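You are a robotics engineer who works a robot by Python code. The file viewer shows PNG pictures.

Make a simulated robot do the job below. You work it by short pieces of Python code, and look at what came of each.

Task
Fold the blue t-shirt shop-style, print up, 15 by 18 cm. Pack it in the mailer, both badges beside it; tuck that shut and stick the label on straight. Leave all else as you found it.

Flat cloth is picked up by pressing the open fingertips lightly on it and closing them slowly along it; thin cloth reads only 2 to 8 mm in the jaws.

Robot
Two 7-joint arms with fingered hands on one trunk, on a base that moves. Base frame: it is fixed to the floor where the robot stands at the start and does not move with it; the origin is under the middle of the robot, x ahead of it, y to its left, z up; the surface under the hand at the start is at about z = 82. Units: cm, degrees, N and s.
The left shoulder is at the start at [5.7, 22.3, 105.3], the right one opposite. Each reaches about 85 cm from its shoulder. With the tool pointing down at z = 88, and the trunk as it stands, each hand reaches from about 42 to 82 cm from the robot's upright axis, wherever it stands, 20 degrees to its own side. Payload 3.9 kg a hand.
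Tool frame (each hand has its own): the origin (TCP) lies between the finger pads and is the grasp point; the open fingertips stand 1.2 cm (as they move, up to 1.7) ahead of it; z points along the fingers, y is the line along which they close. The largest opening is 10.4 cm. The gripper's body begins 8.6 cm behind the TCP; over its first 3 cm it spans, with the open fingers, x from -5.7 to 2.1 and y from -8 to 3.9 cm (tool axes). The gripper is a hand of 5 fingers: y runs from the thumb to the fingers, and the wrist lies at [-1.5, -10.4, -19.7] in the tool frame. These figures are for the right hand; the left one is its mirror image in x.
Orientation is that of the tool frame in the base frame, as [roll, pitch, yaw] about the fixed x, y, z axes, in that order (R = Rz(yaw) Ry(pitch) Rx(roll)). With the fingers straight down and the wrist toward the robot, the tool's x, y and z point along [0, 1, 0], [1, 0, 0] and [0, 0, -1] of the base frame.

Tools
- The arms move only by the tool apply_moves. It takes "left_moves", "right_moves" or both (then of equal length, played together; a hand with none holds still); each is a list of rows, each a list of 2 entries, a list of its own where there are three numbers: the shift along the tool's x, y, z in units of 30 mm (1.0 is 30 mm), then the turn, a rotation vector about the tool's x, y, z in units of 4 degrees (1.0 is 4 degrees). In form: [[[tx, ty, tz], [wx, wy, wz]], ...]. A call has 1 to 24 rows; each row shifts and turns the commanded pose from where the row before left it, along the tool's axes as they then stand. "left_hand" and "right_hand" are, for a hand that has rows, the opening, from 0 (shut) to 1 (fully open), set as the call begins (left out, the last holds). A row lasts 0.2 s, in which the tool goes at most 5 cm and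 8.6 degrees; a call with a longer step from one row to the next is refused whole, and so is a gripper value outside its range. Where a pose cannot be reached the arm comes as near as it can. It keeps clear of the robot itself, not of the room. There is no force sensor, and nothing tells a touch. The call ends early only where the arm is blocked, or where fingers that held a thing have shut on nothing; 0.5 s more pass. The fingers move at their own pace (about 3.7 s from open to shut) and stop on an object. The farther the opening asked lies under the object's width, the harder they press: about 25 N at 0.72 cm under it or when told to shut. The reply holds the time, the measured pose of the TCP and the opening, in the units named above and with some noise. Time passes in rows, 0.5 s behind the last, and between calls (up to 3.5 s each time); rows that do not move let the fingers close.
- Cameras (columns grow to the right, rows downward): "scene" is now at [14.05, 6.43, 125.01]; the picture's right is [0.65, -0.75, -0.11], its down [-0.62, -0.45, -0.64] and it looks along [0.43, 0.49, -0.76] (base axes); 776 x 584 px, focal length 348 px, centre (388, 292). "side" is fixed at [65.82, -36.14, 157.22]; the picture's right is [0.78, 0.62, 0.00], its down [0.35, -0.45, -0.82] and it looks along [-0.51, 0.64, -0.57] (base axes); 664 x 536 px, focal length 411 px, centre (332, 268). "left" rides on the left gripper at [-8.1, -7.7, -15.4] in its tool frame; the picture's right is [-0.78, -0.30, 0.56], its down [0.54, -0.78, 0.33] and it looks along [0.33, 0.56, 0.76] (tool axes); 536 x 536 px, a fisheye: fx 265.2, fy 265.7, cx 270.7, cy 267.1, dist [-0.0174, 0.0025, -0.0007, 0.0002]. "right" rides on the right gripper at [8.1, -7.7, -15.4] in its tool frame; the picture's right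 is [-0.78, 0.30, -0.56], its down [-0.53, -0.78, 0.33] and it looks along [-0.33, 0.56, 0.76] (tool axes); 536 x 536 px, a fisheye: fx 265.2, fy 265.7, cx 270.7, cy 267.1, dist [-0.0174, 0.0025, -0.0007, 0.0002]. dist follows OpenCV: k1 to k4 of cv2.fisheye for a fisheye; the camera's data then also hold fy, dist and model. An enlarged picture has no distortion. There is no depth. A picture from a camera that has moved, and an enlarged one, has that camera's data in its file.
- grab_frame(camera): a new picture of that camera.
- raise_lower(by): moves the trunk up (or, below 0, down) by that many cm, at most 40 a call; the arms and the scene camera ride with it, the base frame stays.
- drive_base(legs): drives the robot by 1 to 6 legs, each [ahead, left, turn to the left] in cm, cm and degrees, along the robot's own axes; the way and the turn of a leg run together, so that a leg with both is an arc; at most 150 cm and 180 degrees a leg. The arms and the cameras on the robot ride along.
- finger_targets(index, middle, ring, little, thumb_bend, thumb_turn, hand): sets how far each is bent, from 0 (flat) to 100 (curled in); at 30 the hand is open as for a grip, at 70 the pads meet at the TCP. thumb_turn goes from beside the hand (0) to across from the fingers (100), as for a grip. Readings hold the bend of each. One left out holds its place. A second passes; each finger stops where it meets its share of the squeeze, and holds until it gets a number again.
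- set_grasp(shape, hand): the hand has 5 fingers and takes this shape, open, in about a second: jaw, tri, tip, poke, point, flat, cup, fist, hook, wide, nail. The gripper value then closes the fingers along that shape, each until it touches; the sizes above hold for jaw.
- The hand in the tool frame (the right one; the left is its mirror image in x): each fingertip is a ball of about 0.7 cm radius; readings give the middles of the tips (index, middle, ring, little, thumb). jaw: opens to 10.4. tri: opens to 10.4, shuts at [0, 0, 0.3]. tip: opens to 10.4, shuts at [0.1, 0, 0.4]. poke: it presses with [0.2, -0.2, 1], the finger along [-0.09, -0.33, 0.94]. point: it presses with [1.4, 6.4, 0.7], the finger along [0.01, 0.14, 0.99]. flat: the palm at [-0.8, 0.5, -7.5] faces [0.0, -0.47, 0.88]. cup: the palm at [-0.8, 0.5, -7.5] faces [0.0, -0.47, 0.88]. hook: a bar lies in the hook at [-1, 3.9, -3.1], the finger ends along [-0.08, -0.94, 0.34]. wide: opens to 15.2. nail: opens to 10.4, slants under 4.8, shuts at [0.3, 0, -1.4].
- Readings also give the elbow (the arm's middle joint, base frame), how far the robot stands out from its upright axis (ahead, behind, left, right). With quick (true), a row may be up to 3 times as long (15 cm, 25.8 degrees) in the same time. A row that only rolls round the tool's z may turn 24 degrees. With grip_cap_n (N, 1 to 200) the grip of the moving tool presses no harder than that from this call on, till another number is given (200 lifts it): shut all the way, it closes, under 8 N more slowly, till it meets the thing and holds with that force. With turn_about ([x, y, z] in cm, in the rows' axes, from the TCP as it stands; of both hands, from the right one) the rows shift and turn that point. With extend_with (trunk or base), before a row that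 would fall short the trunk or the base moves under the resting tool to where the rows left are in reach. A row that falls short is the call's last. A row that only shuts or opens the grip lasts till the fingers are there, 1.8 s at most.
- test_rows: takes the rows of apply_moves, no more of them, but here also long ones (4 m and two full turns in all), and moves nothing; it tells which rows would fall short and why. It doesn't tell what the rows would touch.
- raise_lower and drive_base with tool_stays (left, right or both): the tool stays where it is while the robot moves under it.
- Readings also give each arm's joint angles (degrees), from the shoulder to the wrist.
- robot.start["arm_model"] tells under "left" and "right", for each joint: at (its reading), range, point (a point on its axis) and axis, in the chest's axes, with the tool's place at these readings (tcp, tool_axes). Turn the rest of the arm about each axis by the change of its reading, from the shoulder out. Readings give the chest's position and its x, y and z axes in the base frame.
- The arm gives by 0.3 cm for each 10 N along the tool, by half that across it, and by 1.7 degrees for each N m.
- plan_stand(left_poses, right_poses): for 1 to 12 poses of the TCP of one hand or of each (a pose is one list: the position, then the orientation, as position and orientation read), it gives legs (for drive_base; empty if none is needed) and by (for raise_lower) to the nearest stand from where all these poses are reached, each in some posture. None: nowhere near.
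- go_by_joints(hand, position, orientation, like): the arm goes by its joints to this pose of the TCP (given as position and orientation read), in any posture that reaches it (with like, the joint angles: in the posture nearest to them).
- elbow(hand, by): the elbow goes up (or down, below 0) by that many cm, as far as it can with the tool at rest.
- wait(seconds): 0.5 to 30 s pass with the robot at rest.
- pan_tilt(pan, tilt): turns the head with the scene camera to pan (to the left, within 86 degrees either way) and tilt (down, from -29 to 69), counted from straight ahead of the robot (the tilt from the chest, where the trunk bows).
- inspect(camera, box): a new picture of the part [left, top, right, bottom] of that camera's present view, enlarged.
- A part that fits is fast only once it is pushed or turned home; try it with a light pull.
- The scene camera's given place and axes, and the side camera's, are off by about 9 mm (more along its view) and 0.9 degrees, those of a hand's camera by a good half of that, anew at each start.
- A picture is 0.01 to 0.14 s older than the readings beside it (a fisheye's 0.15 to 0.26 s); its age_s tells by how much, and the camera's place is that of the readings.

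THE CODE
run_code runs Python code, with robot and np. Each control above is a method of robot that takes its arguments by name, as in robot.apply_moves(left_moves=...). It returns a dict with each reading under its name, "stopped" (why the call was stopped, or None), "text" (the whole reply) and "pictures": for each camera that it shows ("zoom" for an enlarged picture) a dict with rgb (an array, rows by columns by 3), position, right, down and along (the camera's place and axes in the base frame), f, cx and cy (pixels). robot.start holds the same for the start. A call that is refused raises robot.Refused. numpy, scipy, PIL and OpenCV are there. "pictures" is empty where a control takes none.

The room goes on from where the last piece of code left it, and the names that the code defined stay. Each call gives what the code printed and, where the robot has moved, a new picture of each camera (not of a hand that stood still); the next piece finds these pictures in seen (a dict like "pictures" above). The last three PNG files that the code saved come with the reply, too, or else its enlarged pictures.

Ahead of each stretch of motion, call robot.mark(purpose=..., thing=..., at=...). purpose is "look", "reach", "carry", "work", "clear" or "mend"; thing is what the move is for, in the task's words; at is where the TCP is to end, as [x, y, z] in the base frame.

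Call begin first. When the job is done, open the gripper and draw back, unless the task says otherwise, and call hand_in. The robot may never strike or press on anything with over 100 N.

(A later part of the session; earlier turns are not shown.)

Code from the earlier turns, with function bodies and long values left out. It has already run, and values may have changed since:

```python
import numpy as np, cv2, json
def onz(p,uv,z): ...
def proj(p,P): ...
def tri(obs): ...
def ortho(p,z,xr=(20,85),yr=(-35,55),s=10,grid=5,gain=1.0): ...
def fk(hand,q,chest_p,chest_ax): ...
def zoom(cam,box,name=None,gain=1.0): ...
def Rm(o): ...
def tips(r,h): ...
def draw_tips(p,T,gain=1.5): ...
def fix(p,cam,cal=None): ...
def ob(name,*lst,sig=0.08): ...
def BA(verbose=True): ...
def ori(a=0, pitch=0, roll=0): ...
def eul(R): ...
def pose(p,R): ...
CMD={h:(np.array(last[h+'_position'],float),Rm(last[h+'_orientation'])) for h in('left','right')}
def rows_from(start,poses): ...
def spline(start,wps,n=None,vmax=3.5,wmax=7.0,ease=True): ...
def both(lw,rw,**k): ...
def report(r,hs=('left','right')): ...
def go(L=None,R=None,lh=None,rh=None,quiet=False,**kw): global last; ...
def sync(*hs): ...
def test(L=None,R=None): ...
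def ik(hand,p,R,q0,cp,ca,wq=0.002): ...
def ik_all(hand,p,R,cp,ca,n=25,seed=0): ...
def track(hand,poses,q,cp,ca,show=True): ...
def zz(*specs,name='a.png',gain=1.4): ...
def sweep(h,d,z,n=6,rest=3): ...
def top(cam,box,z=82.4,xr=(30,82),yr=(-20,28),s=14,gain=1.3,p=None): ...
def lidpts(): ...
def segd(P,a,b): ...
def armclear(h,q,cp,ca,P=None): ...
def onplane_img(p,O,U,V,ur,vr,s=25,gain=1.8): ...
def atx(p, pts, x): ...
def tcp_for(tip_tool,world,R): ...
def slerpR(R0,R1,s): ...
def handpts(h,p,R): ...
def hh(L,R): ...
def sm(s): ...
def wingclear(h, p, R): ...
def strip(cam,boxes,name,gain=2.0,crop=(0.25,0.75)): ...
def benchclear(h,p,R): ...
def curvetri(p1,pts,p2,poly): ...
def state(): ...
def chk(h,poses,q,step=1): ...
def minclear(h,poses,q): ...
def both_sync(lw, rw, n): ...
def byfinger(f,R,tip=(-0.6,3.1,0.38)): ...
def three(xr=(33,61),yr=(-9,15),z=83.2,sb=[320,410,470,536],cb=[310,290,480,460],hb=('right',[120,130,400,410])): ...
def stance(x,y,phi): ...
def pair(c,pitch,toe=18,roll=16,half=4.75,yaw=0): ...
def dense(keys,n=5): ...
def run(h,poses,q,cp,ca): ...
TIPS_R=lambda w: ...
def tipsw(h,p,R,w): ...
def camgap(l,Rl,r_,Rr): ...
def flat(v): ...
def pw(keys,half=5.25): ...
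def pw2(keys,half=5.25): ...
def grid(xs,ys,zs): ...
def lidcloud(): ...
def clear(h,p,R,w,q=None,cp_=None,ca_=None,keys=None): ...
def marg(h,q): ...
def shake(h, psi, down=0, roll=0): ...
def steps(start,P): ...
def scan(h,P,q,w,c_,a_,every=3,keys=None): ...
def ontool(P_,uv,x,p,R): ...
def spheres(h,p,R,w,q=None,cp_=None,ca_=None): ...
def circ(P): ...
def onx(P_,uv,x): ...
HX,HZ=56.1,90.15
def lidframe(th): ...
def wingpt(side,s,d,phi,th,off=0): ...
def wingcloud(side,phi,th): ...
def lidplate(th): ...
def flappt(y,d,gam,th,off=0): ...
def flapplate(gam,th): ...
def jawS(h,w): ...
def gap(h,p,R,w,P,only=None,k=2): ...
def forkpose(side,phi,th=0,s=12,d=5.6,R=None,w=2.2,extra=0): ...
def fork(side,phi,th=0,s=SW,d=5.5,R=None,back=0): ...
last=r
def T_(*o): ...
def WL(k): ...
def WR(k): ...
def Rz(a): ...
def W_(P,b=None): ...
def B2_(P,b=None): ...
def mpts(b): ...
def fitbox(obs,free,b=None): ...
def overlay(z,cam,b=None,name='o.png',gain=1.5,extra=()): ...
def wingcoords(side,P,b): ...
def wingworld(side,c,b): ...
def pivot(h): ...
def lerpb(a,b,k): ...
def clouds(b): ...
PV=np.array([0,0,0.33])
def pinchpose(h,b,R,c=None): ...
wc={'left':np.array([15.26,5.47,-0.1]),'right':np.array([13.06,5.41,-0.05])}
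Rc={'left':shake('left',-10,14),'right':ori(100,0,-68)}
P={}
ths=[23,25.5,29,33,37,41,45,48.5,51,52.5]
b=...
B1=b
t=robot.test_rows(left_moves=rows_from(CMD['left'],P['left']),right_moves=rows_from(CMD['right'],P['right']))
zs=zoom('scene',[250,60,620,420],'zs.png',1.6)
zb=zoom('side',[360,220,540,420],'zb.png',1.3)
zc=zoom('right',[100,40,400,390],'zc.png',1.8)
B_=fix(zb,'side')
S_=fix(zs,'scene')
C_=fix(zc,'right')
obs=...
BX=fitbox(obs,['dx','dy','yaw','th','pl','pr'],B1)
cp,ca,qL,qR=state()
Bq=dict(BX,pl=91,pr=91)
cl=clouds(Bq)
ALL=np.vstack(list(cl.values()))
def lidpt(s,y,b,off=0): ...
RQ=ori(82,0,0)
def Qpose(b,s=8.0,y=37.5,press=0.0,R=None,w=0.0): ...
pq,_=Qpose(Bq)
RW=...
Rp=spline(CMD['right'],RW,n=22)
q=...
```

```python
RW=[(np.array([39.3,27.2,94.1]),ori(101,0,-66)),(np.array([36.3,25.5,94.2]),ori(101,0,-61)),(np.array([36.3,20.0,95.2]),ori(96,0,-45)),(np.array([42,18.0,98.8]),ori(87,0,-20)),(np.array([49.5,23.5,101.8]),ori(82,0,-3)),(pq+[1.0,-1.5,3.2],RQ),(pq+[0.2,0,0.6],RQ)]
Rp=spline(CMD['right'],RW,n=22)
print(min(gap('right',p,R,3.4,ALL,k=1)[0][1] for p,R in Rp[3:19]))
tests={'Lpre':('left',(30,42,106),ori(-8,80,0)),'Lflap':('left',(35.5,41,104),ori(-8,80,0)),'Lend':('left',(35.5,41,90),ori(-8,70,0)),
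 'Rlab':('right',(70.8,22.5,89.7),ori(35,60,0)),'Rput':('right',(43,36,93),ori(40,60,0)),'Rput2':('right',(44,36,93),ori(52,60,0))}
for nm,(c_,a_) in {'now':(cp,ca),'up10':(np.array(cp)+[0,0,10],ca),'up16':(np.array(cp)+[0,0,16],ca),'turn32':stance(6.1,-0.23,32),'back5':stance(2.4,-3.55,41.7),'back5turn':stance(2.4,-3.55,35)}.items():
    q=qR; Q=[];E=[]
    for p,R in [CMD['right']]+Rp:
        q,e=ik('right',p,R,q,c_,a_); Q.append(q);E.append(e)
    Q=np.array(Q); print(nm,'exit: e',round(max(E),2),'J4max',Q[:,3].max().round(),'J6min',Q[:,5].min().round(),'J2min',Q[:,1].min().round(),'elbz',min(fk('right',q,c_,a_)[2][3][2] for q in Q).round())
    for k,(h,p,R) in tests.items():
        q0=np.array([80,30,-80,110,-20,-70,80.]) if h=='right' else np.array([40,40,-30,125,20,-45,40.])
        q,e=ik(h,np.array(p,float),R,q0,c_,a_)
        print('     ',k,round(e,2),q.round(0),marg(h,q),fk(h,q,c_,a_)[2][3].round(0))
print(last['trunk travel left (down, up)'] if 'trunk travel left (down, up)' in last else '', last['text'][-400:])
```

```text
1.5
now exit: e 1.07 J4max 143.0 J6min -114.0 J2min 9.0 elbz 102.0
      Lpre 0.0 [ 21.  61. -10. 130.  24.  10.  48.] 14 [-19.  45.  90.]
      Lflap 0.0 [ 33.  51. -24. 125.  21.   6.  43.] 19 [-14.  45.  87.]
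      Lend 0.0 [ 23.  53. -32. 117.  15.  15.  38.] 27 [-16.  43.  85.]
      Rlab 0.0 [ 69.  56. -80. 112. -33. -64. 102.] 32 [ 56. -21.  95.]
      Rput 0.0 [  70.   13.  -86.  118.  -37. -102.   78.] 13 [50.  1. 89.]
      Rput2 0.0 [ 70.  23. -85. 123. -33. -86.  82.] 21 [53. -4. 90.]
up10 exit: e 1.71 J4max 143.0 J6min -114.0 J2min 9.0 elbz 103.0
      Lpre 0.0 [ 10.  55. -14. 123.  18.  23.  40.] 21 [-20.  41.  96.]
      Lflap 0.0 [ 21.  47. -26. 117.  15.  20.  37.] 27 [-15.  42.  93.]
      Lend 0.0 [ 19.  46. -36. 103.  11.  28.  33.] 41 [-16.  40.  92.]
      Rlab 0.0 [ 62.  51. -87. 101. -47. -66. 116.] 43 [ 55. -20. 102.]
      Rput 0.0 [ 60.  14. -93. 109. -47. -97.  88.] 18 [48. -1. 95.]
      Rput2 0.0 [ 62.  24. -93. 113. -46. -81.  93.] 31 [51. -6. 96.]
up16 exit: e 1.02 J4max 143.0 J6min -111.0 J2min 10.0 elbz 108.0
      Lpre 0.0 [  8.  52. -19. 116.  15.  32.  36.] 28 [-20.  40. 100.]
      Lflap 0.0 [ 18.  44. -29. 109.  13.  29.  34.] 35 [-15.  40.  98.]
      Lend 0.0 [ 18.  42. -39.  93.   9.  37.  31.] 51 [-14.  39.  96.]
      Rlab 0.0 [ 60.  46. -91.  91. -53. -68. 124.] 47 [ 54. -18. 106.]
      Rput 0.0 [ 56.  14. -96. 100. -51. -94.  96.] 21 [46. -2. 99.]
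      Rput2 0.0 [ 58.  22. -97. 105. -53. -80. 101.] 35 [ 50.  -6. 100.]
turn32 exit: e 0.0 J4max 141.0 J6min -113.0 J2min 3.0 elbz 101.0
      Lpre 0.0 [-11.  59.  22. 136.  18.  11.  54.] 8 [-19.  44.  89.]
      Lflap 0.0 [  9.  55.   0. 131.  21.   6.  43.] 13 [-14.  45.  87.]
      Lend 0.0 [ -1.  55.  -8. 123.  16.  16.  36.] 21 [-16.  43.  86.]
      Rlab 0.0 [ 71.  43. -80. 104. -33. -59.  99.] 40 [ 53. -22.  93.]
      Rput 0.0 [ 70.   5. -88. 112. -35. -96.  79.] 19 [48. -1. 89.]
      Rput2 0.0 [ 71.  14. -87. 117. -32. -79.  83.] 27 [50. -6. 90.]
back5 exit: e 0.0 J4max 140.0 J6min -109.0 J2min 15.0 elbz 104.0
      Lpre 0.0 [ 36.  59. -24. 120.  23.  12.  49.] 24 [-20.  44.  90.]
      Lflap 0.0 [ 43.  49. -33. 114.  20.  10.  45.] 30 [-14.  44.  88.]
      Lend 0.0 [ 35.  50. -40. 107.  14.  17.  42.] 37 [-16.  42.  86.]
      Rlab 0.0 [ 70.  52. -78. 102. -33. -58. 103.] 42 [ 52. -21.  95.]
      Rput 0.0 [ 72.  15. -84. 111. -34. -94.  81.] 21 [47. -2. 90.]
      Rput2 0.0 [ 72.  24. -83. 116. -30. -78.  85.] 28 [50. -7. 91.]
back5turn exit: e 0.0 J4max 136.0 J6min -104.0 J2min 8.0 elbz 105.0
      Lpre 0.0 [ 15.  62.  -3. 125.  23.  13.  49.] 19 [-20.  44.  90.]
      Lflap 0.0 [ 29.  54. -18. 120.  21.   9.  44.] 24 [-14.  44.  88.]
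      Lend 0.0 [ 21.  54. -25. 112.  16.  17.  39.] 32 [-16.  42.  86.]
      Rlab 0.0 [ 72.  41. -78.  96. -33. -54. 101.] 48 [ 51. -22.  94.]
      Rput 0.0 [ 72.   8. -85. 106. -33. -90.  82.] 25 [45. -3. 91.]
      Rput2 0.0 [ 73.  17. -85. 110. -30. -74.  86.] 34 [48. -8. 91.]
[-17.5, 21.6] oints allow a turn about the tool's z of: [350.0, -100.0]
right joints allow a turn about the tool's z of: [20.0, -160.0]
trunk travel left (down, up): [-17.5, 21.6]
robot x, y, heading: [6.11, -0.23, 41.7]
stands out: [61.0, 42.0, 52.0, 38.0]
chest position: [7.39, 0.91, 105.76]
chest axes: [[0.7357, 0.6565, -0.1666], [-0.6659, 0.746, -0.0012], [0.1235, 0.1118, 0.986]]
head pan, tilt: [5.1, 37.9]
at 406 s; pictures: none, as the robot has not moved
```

```python
robot.mark(purpose='reach',thing='mailer',at=CMD['right'][0].round(1).tolist())
old={h:CMD[h] for h in CMD}
r=robot.drive_base(legs=[[-5.5,0,-7]],tool_stays='both'); last=r
print(r['text']); sync('left','right')
for h in CMD: print(h,(CMD[h][0]-old[h][0]).round(2))
zs=zoom('scene',[230,60,600,420],'zs.png',1.6)
zb=zoom('side',[360,220,540,420],'zb.png',1.3)
overlay(zb,'side',name='o1.png',gain=1.2)
```

```text
clock: 407.5
left_position: [40.04, 50.41, 95.04]
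left_orientation: [-179.6, 76.3, 170.7]
left_opening: 0.0
left_shape: jaw
left_bend: [69.0, 71.0, 71.0, 72.0, 68.0, 100.0]
left_fingertips: [[-0.64, 0.35, 0.36], [1.14, 0.4, 0.32], [2.61, 0.66, -0.04], [4.33, 0.17, -1.31], [0.02, -1.02, 0.3]]
left_joint angles: [41.5, 48.6, -27.9, 116.8, 13.4, -49.0, 126.3]
left_elbow: [-9.0, 45.0, 87.1]
right_position: [43.9, 28.3, 93.95]
right_orientation: [-180.0, 68.0, -169.9]
right_opening: 0.3
right_shape: jaw
right_bend: [70.0, 71.0, 72.0, 72.0, 65.0, 100.0]
right_fingertips: [[0.51, 0.14, 0.39], [-1.05, 0.44, 0.21], [-2.72, 0.13, -0.05], [-4.39, 0.08, -1.23], [0.11, -1.37, 0.26]]
right_joint angles: [103.7, 16.0, -98.2, 120.6, 17.0, -87.5, 21.5]
right_elbow: [49.6, -6.4, 107.1]
trunk travel left (down, up): [-17.5, 21.6]
robot x, y, heading: [1.76, -3.74, 34.9]
stands out: [64.0, 42.0, 54.0, 36.0]
chest position: [3.32, -2.58, 105.7]
chest axes: [[0.8087, 0.5638, -0.1677], [-0.572, 0.8202, -0.0013], [0.1368, 0.097, 0.9858]]
head pan, tilt: [5.1, 37.9]
left [-0.3  0.4  0.1]
right [0.01 0.26 0.01]
at 408 s; pictures: scene, side, zs.png, zb.png, o1.png
```

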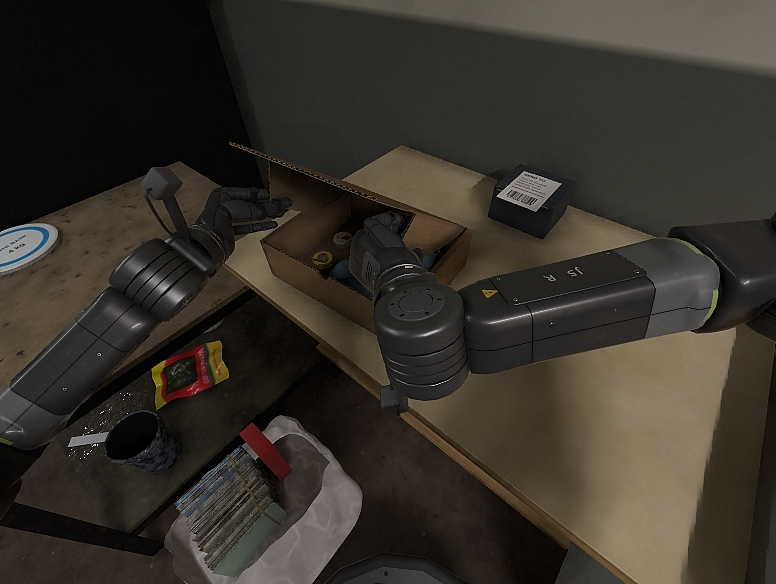

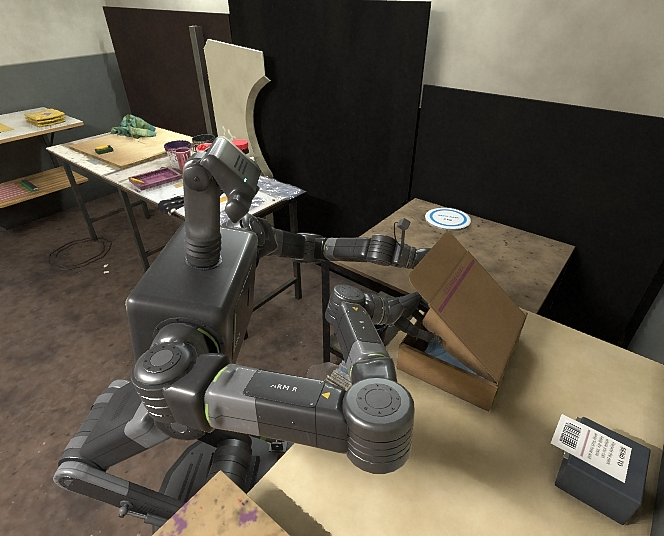

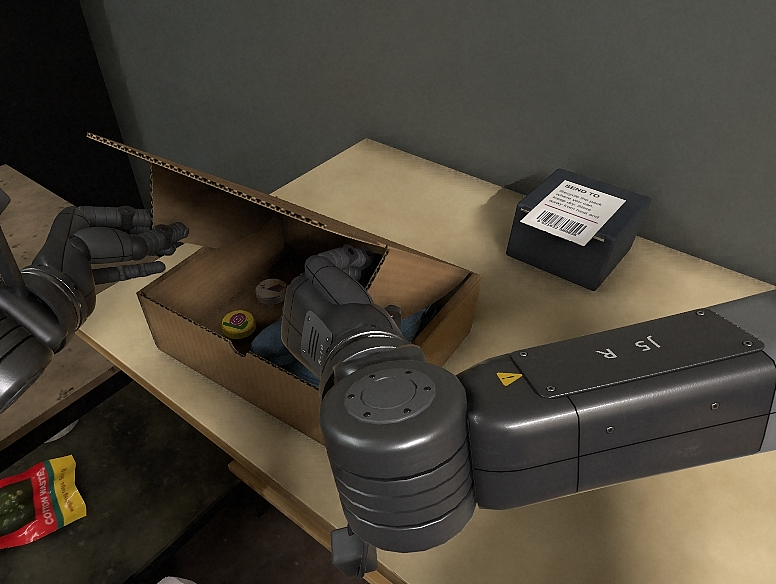

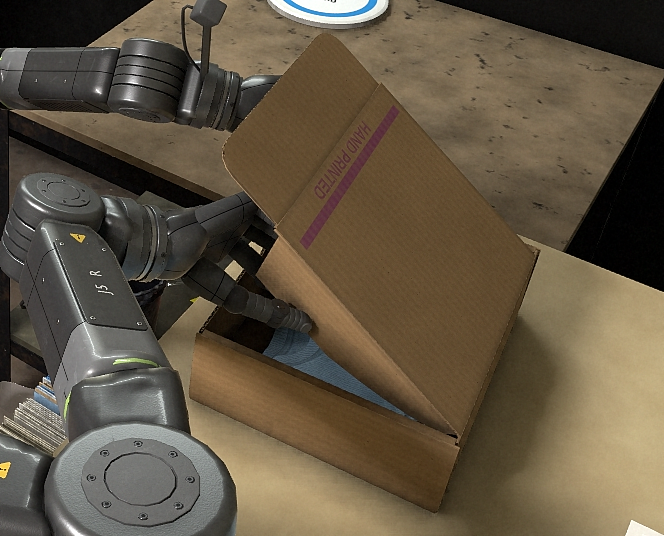

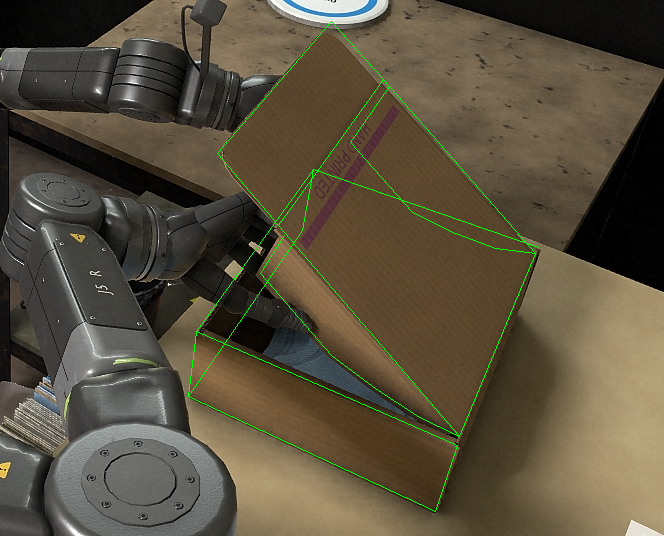

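```python
cp,ca,qL,qR=state()
p0,Rr0=CMD['right']
op=spline(CMD['right'],[(p0+[-0.2,-1.2,0],Rr0)],n=5)
RW=[(np.array([39.3,26.6,94.1]),ori(101,0,-66)),(np.array([36.0,25.2,94.2]),ori(101,0,-61)),(np.array([36.0,19.7,95.2]),ori(96,0,-45)),(np.array([42,17.6,98.8]),ori(87,0,-20)),(np.array([49.5,23.0,101.8]),ori(82,0,-3)),(pq+[1.2,-2.5,4.0],RQ)]
Rp=op+spline(op[-1],RW,n=19); print(steps(CMD['right'],Rp))
q=qR;Q=[]
for p,R in Rp: q,e=ik('right',p,R,q,cp,ca); Q.append(q)
Q=np.array(Q);print(Q.min(0).round(),Q.max(0).round(),[gap('right',p,R,3.8,ALL,k=1)[0][1] for p,R in Rp])
Lp=[CMD['left']]*len(Rp)
t=robot.test_rows(right_moves=rows_from(CMD['right'],Rp)); assert 'every row' in t['text'],t['text']
robot.mark(purpose='reach',thing='mailer',at=pq.round(1).tolist())
r=go(L=Lp,R=Rp,rh=0.36,grip_cap_n=16)
zs=zoom('scene',[230,60,600,420],'zs.png',1.6)
zb=zoom('side',[360,220,540,420],'zb.png',1.3)
overlay(zb,'side',Bq,name='o1.png',gain=1.2)
```

```text
(np.float64(3.7), np.float64(6.3))
[  97.   10.  -98.   63.   17. -102.    2.] [104.  32. -56. 135.  76. -81.  31.] [-0.6, -0.3, -0.0, 0.3, 0.4, 0.4, 0.5, 1.6, 2.6, 2.1, 2.7, 3.3, 3.1, 2.5, 2.6, 2.6, 1.8, 2.1, 2.7, 3.5, 3.8, 3.9, 3.8, 3.6]
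t 413.6 stopped: None
  left [40.13 50.28 94.99] err [ 0.09 -0.13 -0.05] [ 0.1  0.1 -0.2] open 0.0 bend [69.0, 71.0, 71.0, 72.0, 68.0, 100.0] elbow [-9.1, 45.0, 87.1] q [41.4, 48.6, -28.0, 116.9, 13.3, -48.9, 126.2]
     tips [[40.66, 50.54, 95.3], [40.24, 50.67, 93.81], [39.48, 50.81, 92.46], [37.89, 50.84, 91.1], [40.19, 49.35, 94.84]]
  right [ 52.87  33.82 100.23] err [-0.01 -0.06  0.03] [ 0.1 -0.2  0.2] open 3.69 bend [55.0, 56.0, 55.0, 56.0, 56.0, 100.0] elbow [48.3, -3.5, 106.2] q [99.4, 10.1, -57.7, 63.8, 72.6, -81.3, 2.0]
     tips [[52.71, 36.44, 99.86], [54.31, 36.23, 99.82], [55.92, 35.99, 100.14], [57.58, 36.01, 101.44], [52.49, 31.18, 99.87]]
at 414 s; pictures: scene, right, side, zs.png, zb.png, o1.png
```

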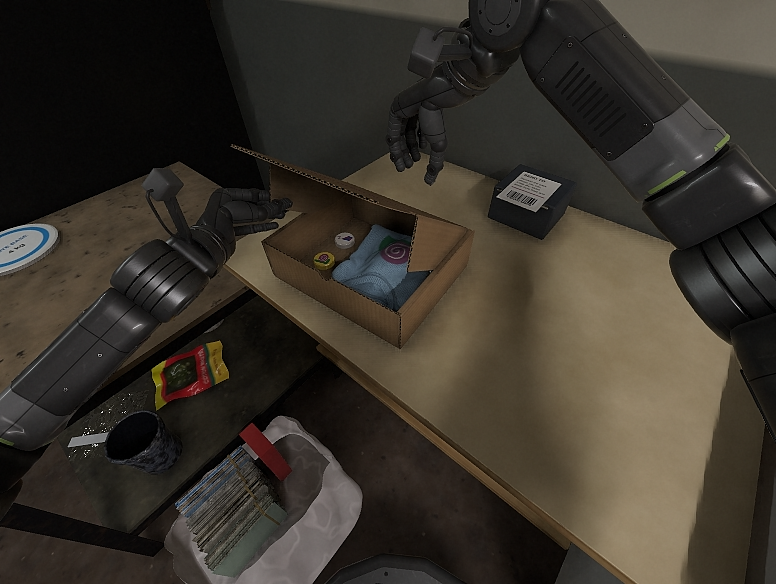

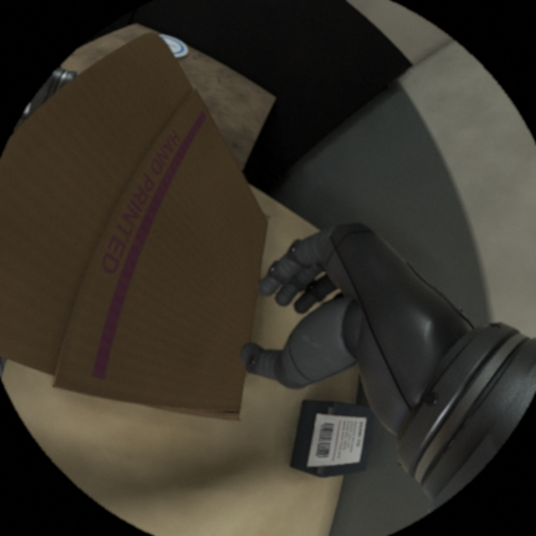

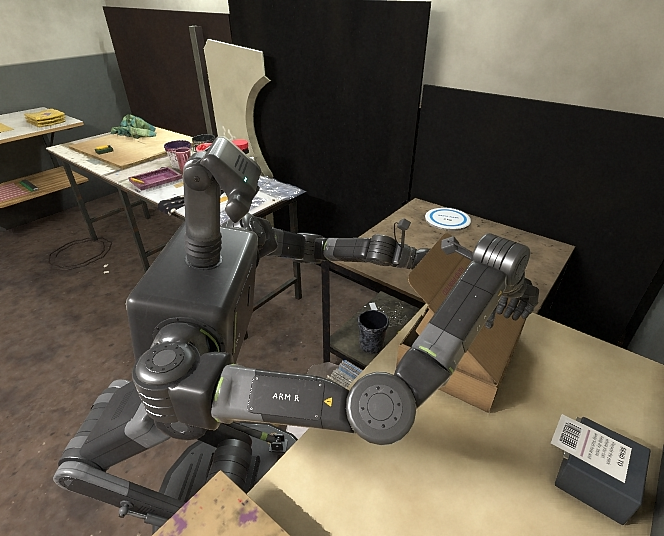

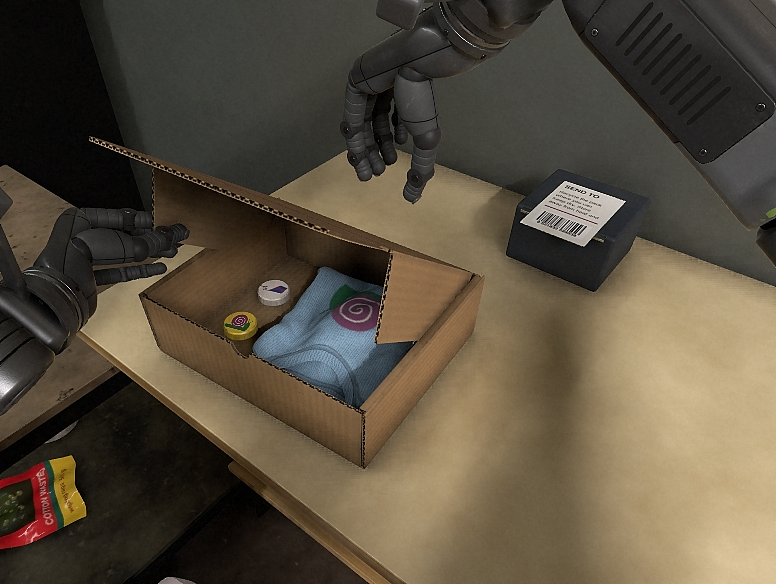

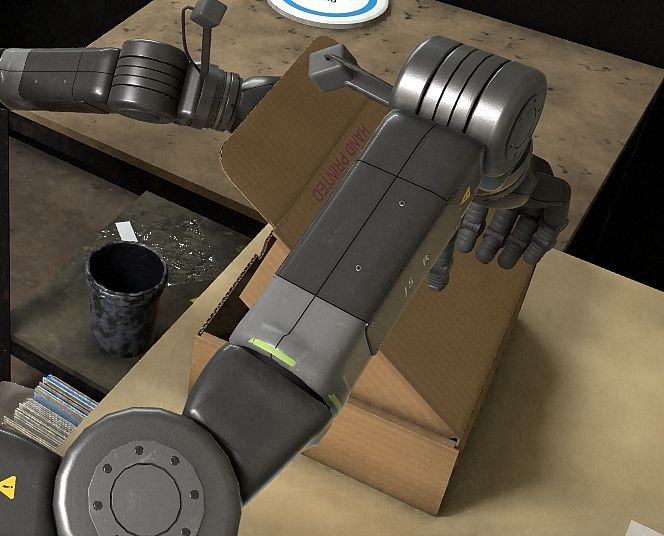

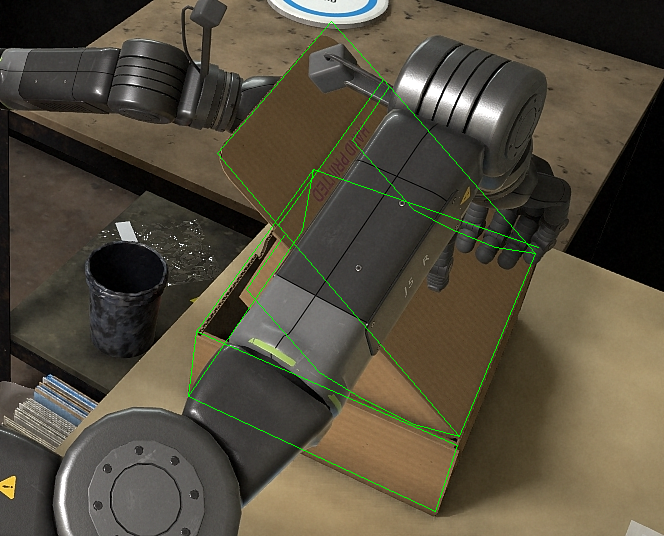

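```python
zc=zoom('right',[30,60,300,440],'zc.png',2)
```

```text
at 414 s; pictures: zc.png
```

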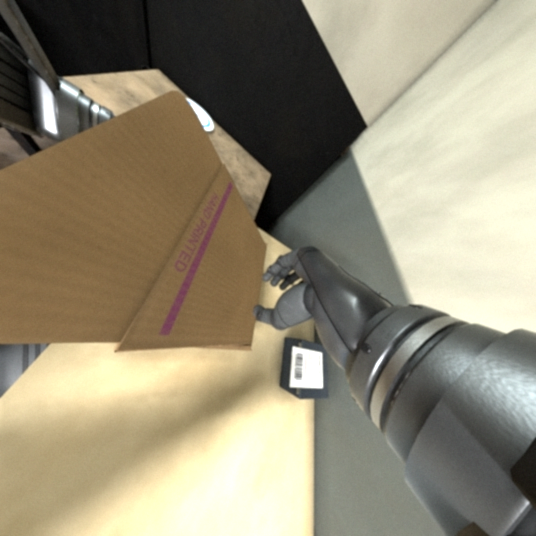

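```python
B_=fix(zb,'side');S_=fix(zs,'scene');C_=fix(zc,'right')
obs=[(B_,'BRb',(438,516)),(B_,'BRt',(458,450)),(B_,'FRt',(197,336)),(C_,'LCR',(116,351)),(C_,'LCL',(224,164)),(C_,'BRt',(251,349)),(C_,'BLt',(267,244)),
 (S_,'FLt',(139,295)),(S_,'BRt',(485,278)),(S_,'FRt',(363,411)),(S_,'FRb',(363,467)),(S_,'WRt',(377,343))]
BX=fitbox(obs,['dx','dy','yaw','th','pr'],Bq); BX['pl']=91
cp,ca,qL,qR=state()
WQ=5.5
RQ=ori(BX['yaw']+86,0,0)
def Qpose(b,s=8.5,y=39.3,press=0.0):
    ex=0; Pl=W_(lidplate(b['th']),b)
    for _ in range(3):
        p=lidpt(s,y,b,0.95+ex)-RQ@np.array([0.3,0,0.35]); ex-=gap('right',p,RQ,WQ,Pl,k=1)[0][1]
    return lidpt(s,y,b,0.95+ex-press)-RQ@np.array([0.3,0,0.35]),RQ
pq,_=Qpose(BX); print(pq,gap('right',pq,RQ,WQ,W_(lidplate(BX['th'])),k=4),ik('right',pq,RQ,qR,cp,ca))
B2=dict(BX,th=55.5,pr=91); cl=clouds(B2); ALL=np.vstack(list(cl.values()))
def flapworld(y,d,b,off=0): return W_(flappt(y,d,b['gam'],b['th'],off),b)
for a,pt in ((-3,72),(-3,80),(3,76)):
    R=ori(a,pt,0); p=flapworld(41.3,4.4,B2)-R@PV; q,e=ik('left',p,R,np.array([40,50,-25,120,20,0,45.]),cp,ca)
    print(a,pt,p.round(1),gap('left',p,R,3.5,ALL,k=3),gap('left',p,R,0.5,ALL,k=6),q.round(0),fk('left',q,cp,ca)[2][[3,5]].round(0).tolist())
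```

```text
{'dx': 1.0, 'dy': -1.89, 'yaw': 4.61, 'th': 53.4, 'pl': 91.0, 'pr': 90.02, 'gam': 0.0}
[('BRb', 0.25), ('BRt', 0.04), ('FRt', 0.16), ('LCR', 0.22), ('LCL', 0.13), ('BRt', 0.33), ('BLt', 0.18), ('FLt', 0.03), ('BRt', 0.22), ('FRt', 0.37), ('FRb', 0.29), ('WRt', 0.09)]
[51.18394071 37.76157463 96.33033367] [('ix00', 0.0), ('th00', 0.1), ('ix01', 0.5), ('th01', 0.6)] (array([ 97.10627189,   2.90897178, -58.37042647,  53.85325193,
        74.21976204, -76.86192712,  -9.50015698]), np.float64(0.000573906561791566))
-3 72 [ 35.9  38.6 104.6] [('li00', 1.4), ('ix00', 1.5), ('th00', 1.5)] [('li00', -0.1), ('ix00', 0.0), ('th00', 0.0), ('mi00', 0.2), ('ri00', 0.2), ('li01', 0.5)] [ 33.  55. -18. 128.  19. -10.  46.] [[-13.0, 45.0, 88.0], [14.0, 41.0, 101.0]]
-3 80 [ 35.9  38.6 104.5] [('li00', 1.1), ('li01', 1.3), ('th00', 1.3)] [('li00', -0.3), ('th00', -0.0), ('ix00', 0.0), ('ri00', 0.1), ('mi00', 0.1), ('li01', 0.2)] [ 27.  46. -14. 126.  16.  -3.  42.] [[-12.0, 42.0, 84.0], [15.0, 41.0, 98.0]]
3 76 [ 35.9  38.6 104.6] [('li00', 1.0), ('li01', 1.3), ('ri00', 1.4)] [('li00', -0.4), ('ri00', -0.0), ('th00', 0.0), ('li01', 0.0), ('ix00', 0.0), ('mi00', 0.1)] [ 28.  44. -13. 131.  11. -15.  43.] [[-11.0, 42.0, 83.0], [14.0, 39.0, 99.0]]
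at 414 s; pictures: none, as the robot has not moved
```

```python
ps=fix(robot.grab_frame(camera='side')['pictures']['side'],'side'); pc=fix(robot.grab_frame(camera='scene')['pictures']['scene'],'scene')
P_,e=tri([(ps,(415,198)),(pc,(180,162))]); print('corner',P_,e); P2,e2=tri([(ps,(576,245)),(pc,(180,162))]); print('corner alt',P2,e2)
P3,e3=tri([(ps,(447,217)),(pc,(20,247))]); print('lid plate',P3,e3)
for z in (P3[2],P3[2]-3): print([onz(ps,uv,z).round(0).tolist() for uv in [(322,257),(415,198),(576,245),(395,305)]])
RF=ori(-3,74,0)
pf=flapworld(41.6,4.3,B2)-RF@PV
p0,Rl0=CMD['left']
op=spline(CMD['left'],[(p0+[-0.3,0.5,0.1],Rl0)],n=4)
LW=[(np.array([35.2,51.2,95.8]),shake('left',-11,14)),(np.array([30.8,47.5,99.0]),slerpR(Rl0,RF,0.45)),(np.array([29.8,41.0,104.5]),slerpR(Rl0,RF,0.92)),(pf+[-3.0,-0.1,1.7],RF),(pf,RF)]
Lp=op+spline(op[-1],LW,n=20); print(steps(CMD['left'],Lp))
q=qL
for i,(p,R) in enumerate(Lp):
    q,e=ik('left',p,R,q,cp,ca)
    print(i,p.round(1),gap('left',p,R,4.0,ALL),round(e,2),q.round(0),fk('left',q,cp,ca)[2][3].round(0))
print(robot.test_rows(left_moves=rows_from(CMD['left'],Lp))['text'])
```

```text
corner [ 26.05  44.17 112.04] [2.86 2.86]
corner alt [ 55.31 135.11  68.68] [0.25 0.25]
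lid plate [  6.58 118.    72.39] [0.46 0.46]
[[-17.0, 61.0, 72.0], [-14.0, 127.0, 72.0], [56.0, 128.0, 72.0], [19.0, 54.0, 72.0]]
[[-19.0, 65.0, 69.0], [-17.0, 133.0, 69.0], [55.0, 134.0, 69.0], [18.0, 57.0, 69.0]]
(np.float64(3.0), np.float64(6.2))
0 [40.  50.5 95.1] [('th00', 1.1), ('th01', 1.1)] 0.0 [ 41.  49. -28. 117.  14. -48. 126.] [-9. 45. 87.]
1 [39.9 50.7 95.1] [('th00', 0.9), ('th01', 1.0)] 0.0 [ 41.  49. -28. 117.  14. -48. 126.] [-9. 45. 87.]
2 [39.8 50.8 95.1] [('th00', 0.8), ('th01', 0.8)] 0.0 [ 41.  50. -27. 116.  14. -48. 126.] [-9. 45. 87.]
3 [39.7 50.9 95.1] [('th00', 0.7), ('th01', 0.7)] 0.0 [ 41.  50. -27. 116.  14. -48. 126.] [-9. 45. 87.]
4 [38.7 51.  95.3] [('th00', 0.5), ('th01', 0.6)] 0.0 [ 40.  52. -26. 118.  15. -47. 127.] [-11.  45.  88.]
5 [36.9 51.1 95.5] [('th00', 0.9), ('th01', 1.5)] 0.0 [ 37.  56. -24. 120.  17. -45. 128.] [-13.  45.  89.]
6 [35.1 51.2 95.8] [('th00', 2.5), ('th01', 3.1)] 0.0 [ 33.  60. -22. 122.  18. -43. 129.] [-15.  46.  90.]
7 [34.  51.  96.3] [('th00', 3.6), ('ix00', 4.2)] 0.0 [ 29.  62. -19. 124.  14. -39. 129.] [-17.  45.  91.]
8 [33.  50.6 96.7] [('ix00', 4.6), ('th00', 4.7)] 0.0 [ 25.  64. -16. 125.   9. -36. 128.] [-18.  45.  91.]
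9 [32.3 50.  97.2] [('ix00', 5.0), ('mi00', 5.2)] 0.0 [ 21.  64. -13. 126.   4. -33. 127.] [-19.  44.  91.]
10 [31.7 49.3 97.7] [('ix00', 5.2), ('ix01', 5.3)] 0.0 [ 17.  64. -11. 127.  -2. -30. 126.] [-20.  44.  91.]
11 [31.2 48.5 98.2] [('ix01', 4.6), ('ix10', 4.6)] 0.0 [ 14.  63.  -8. 128.  -6. -28. 124.] [-20.  44.  91.]
12 [30.9 47.7 98.8] [('ix10', 3.8), ('ix01', 3.9)] 0.0 [ 12.  63.  -6. 129. -11. -25. 122.] [-20.  43.  90.]
13 [30.6 47.  99.4] [('ix10', 3.0), ('ix11', 3.2)] 0.0 [ 11.  62.  -4. 129. -15. -22. 120.] [-21.  43.  90.]
14 [ 30.4  46.2 100.1] [('ix10', 2.5), ('ix01', 2.8)] 0.0 [ 10.  62.  -3. 130. -18. -19. 118.] [-21.  43.  90.]
15 [ 30.2  45.4 100.8] [('ix10', 2.1), ('ix01', 2.3)] 0.0 [  9.  62.  -2. 130. -21. -16. 116.] [-21.  42.  90.]
16 [ 30.   44.4 101.6] [('ix01', 1.9), ('ix10', 2.0)] 0.0 [  9.  62.  -0. 131. -24. -13. 114.] [-21.  42.  90.]
17 [ 29.9  43.4 102.5] [('ix00', 1.8), ('ix01', 1.9)] 0.0 [  9.  62.   0. 131. -27. -10. 112.] [-21.  42.  90.]
18 [ 29.8  42.3 103.4] [('mi00', 1.7), ('ix00', 1.8)] 0.0 [ 10.  62.   1. 132. -29.  -8. 110.] [-21.  43.  90.]
19 [ 29.8  41.1 104.4] [('mi00', 1.9), ('ri00', 2.1)] 0.0 [ 11.  63.   1. 133. -31.  -6. 108.] [-21.  43.  90.]
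20 [ 31.6  39.3 105.9] [('mi00', 1.7), ('ri00', 1.7)] 0.0 [ 23.  65. -11. 133. -31.  -9. 105.] [-19.  45.  92.]
21 [ 33.7  38.8 106.1] [('th00', 1.6), ('ix00', 1.8)] 0.0 [ 33.  64. -21. 131. -31. -10. 102.] [-16.  46.  92.]
22 [ 35.1  38.8 105.2] [('th00', 1.5), ('li00', 1.7)] 0.0 [ 36.  61. -24. 129. -31. -10. 100.] [-15.  46.  91.]
23 [ 35.9  38.9 104.5] [('li00', 1.5), ('th00', 1.7)] 0.0 [ 36.  60. -26. 127. -32.  -9.  99.] [-14.  46.  91.]
every row is in reach
left fingertips at the last pose, as now bent (base frame): [[36.6, 38.3, 104.6], [36.6, 39.8, 104.6], [36.3, 41.4, 104.8], [35.1, 43.0, 104.9], [36.1, 38.8, 103.4]]
at 414 s; pictures: scene, side
```

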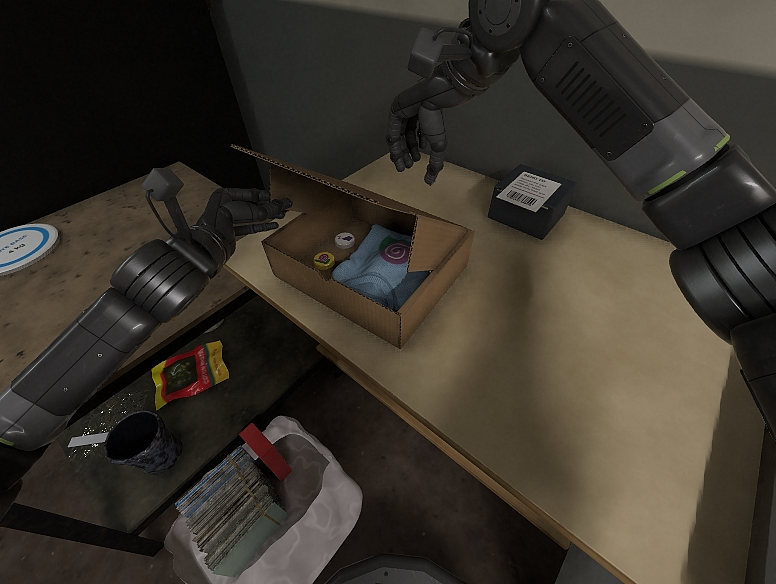

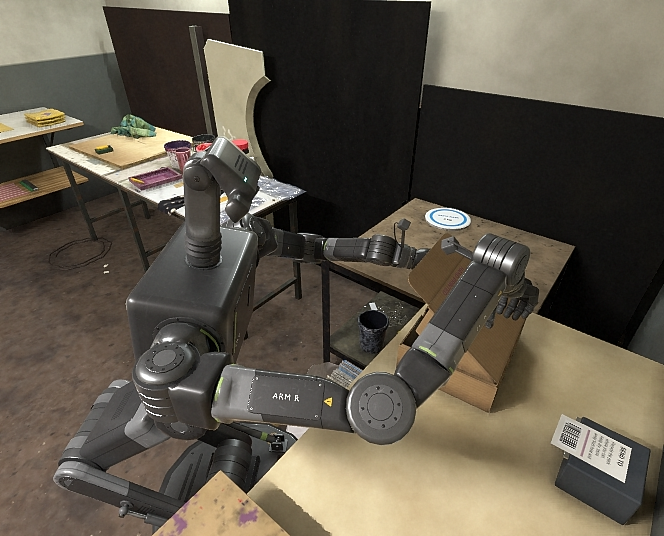

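```python
robot.mark(purpose='work',thing='mailer',at=pq.round(1).tolist())
Rp=spline(CMD['right'],[(pq+[0.5,-0.3,1.6],RQ),Qpose(BX,press=0.15)],n=7)
r=go(R=Rp,rh=0.53,quiet=True); assert not r['stopped']
Rp=spline(CMD['right'],[Qpose(B2,press=0.15)],n=4)
r=go(L=op+[op[-1]]*2,R=Rp+[Rp[-1]]*2,lh=0.38)
zs=zoom('scene',[200,60,570,420],'zs.png',1.6)
zb=zoom('side',[360,220,540,420],'zb.png',1.3)
overlay(zb,'side',B2,name='o1.png',gain=1.2)
```

```text
t 417.9 stopped: None
  left [39.91 50.67 95.03] err [ 0.17 -0.24 -0.11] [ 0.   0.2 -0.4] open 3.99 bend [55.0, 55.0, 55.0, 55.0, 54.0, 100.0] elbow [-9.4, 45.1, 87.4] q [41.3, 49.3, -27.7, 116.6, 14.4, -48.2, 125.8]
     tips [[40.9, 53.22, 95.58], [40.45, 53.24, 93.97], [39.78, 53.48, 92.44], [38.28, 53.89, 91.21], [39.68, 47.83, 95.0]]
  right [50.95 37.72 96.13] err [ 0.06 -0.02  0.16] [ 0.3 -0.3  0.1] open 5.49 bend [49.0, 49.0, 49.0, 49.0, 49.0, 100.0] elbow [46.5, -0.6, 104.7] q [96.9, 4.1, -59.4, 56.0, 74.9, -76.1, -8.6]
     tips [[50.35, 41.22, 95.73], [51.99, 41.2, 95.75], [53.58, 41.28, 96.14], [55.17, 41.56, 97.42], [51.04, 34.2, 95.75]]
at 418 s; pictures: scene, right, left, side, zs.png, zb.png, o1.png
```

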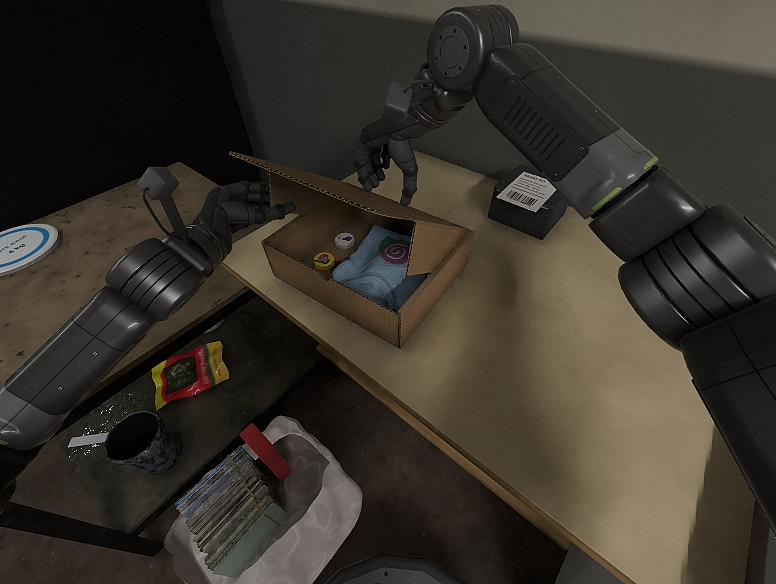

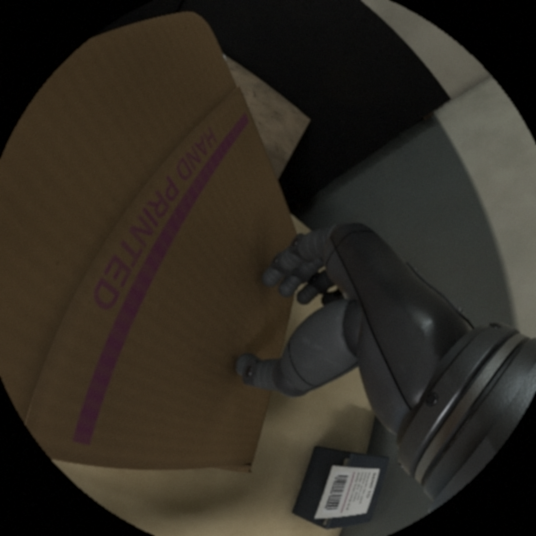

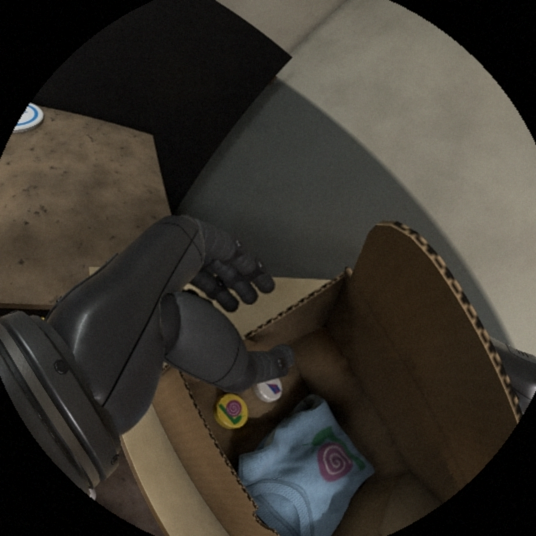

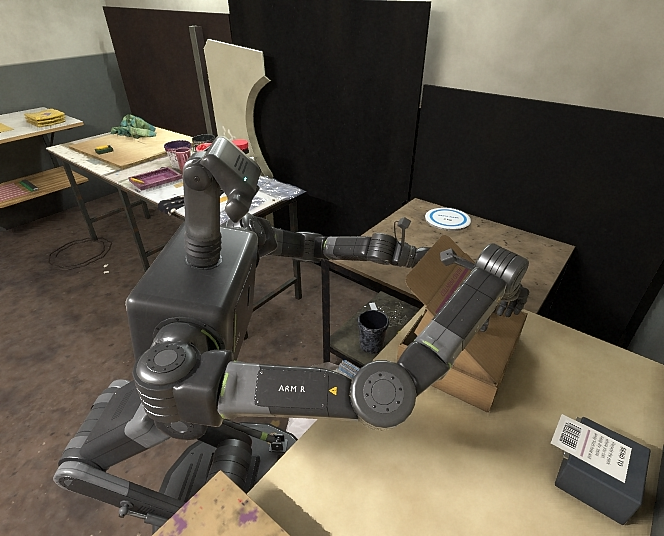

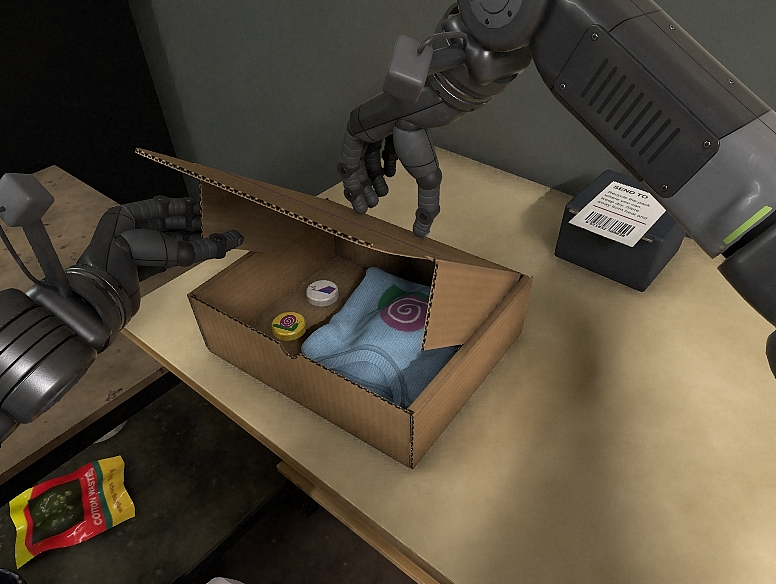

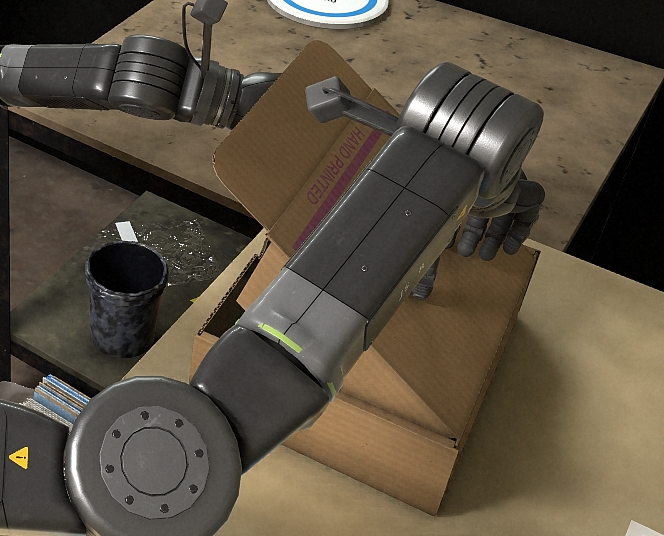

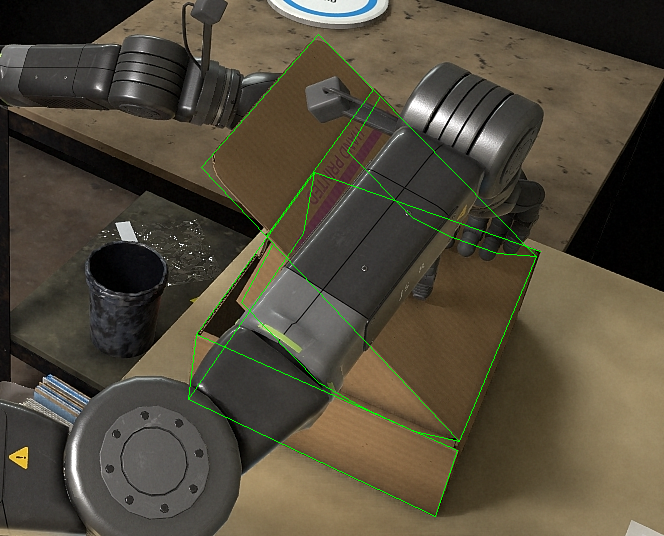

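```python
sync('left'); BX=dict(B2)
cp,ca,qL,qR=state()
Lp=spline(CMD['left'],LW,n=18); print(steps(CMD['left'],Lp),min(gap('left',p,R,4.0,ALL,k=1)[0][1] for p,R in Lp[2:]),hh(Lp,[CMD['right']]*len(Lp)).min())
t=robot.test_rows(left_moves=rows_from(CMD['left'],Lp)); assert 'every row' in t['text'],t['text']
robot.mark(purpose='reach',thing='mailer',at=pf.round(1).tolist())
r=go(L=Lp)
zb=zoom('side',[330,220,510,420],'zb.png',1.3)
```

```text
(np.float64(3.0), np.float64(6.9)) 1.5 9.5
t 421.9 stopped: None
  left [ 36.02  38.85 104.46] err [ 0.1  -0.05 -0.05] [-0.1  0.   0.2] open 3.99 bend [55.0, 55.0, 55.0, 55.0, 54.0, 100.0] elbow [-14.3, 46.3, 91.1] q [38.2, 60.4, -28.0, 127.6, -34.4, -10.8, 101.8]
     tips [[37.09, 38.13, 106.93], [37.11, 39.81, 106.9], [36.93, 41.47, 107.09], [35.88, 43.09, 107.56], [35.5, 38.84, 101.66]]
at 422 s; pictures: scene, left, side, zb.png
```

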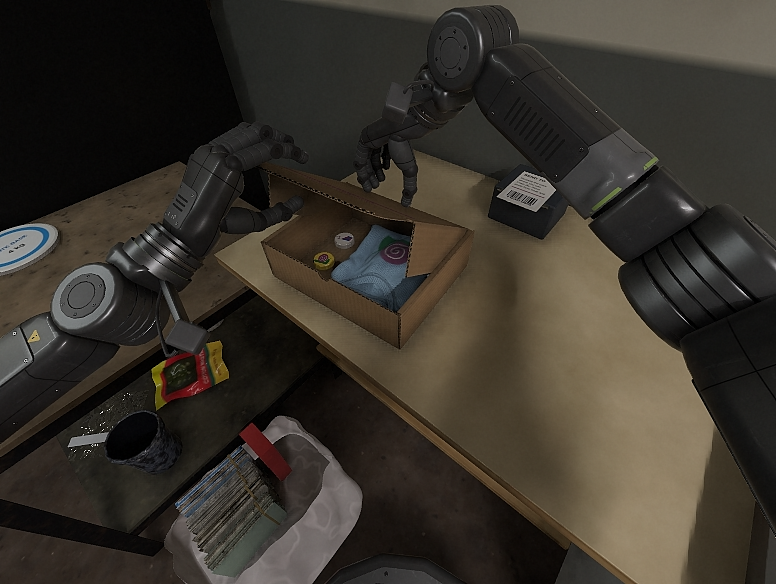

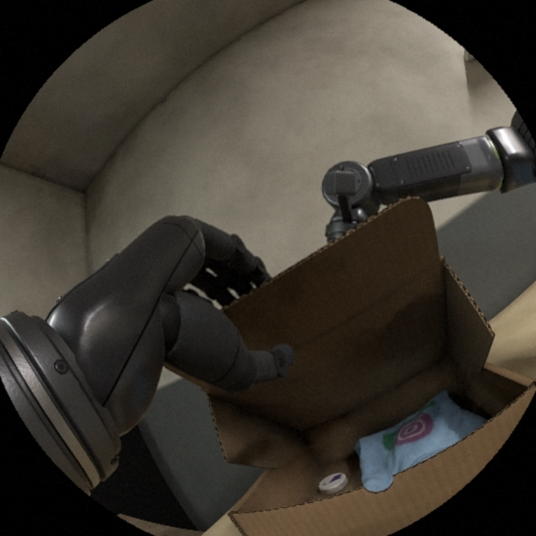

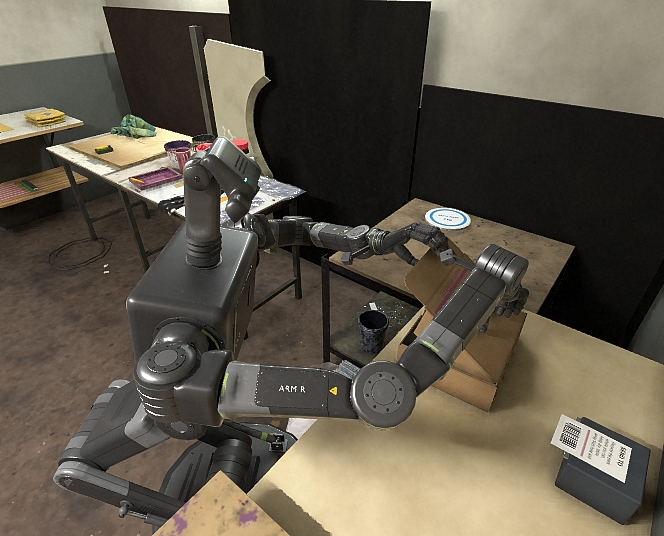

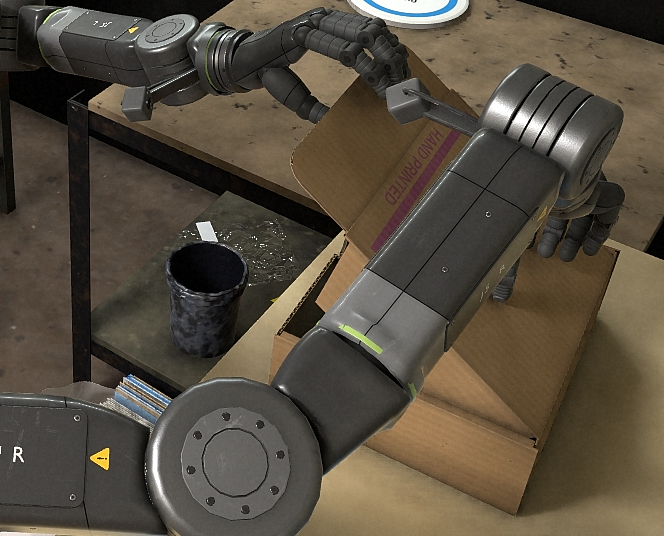

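```python
cp,ca,qL,qR=state()
Lp=[CMD['left']]*6
for k in [0.06,0.18,0.32,0.47,0.62,0.76,0.88,0.96,1.0]:
    b=dict(BX,gam=56*k); R=ori(-3+2*k,74+13*k,0); Lp.append((flapworld(41.6,4.3,b)-R@PV,R))
B3=b
q=qL
for p,R in Lp: q,e=ik('left',p,R,q,cp,ca)
print(p.round(1),q.round(0),e)
t=robot.test_rows(left_moves=rows_from(CMD['left'],Lp)); assert 'every row' in t['text'],t['text']
robot.mark(purpose='work',thing='mailer',at=p.round(1).tolist())
r=go(L=Lp,lh=0,grip_cap_n=10)
report(r,['right'])
zs=zoom('scene',[200,60,570,420],'zs.png',1.6)
zb=zoom('side',[330,220,510,420],'zb.png',1.3)
overlay(zb,'side',B3,name='o1.png',gain=1.2);overlay(zs,'scene',B3,name='o2.png',gain=1.6)
```

```text
[ 35.5  38.9 100.4] [ 16.  27.  -4. 122. -47.  14.  88.] 9.218752795508602e-05
t 427.6 stopped: None
  left [ 35.46  38.83 100.36] err [ 0.01 -0.02 -0.07] [0.5 0.2 0.4] open 0.0 bend [71.0, 71.0, 71.0, 71.0, 68.0, 100.0] elbow [-10.1, 32.8, 76.2] q [16.4, 26.6, -4.2, 121.9, -48.6, 13.1, 89.0]
     tips [[35.8, 38.27, 100.78], [35.88, 39.82, 100.59], [35.5, 41.55, 100.72], [34.34, 43.17, 100.94], [35.7, 38.82, 99.43]]
t 427.6 stopped: None
  right [50.88 37.69 95.93] err [-0.01 -0.05 -0.04] [ 0.1 -0.3  0.2] open 5.55 bend [49.0, 49.0, 49.0, 49.0, 49.0, 100.0] elbow [46.5, -0.5, 104.6] q [96.8, 4.0, -59.5, 56.0, 74.9, -76.2, -8.6]
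     tips [[50.27, 41.03, 95.44], [51.91, 41.17, 95.54], [53.5, 41.26, 95.93], [55.09, 41.54, 97.21], [50.94, 34.09, 95.56]]
at 428 s; pictures: scene, left, side, zb.png, o1.png, o2.png
```

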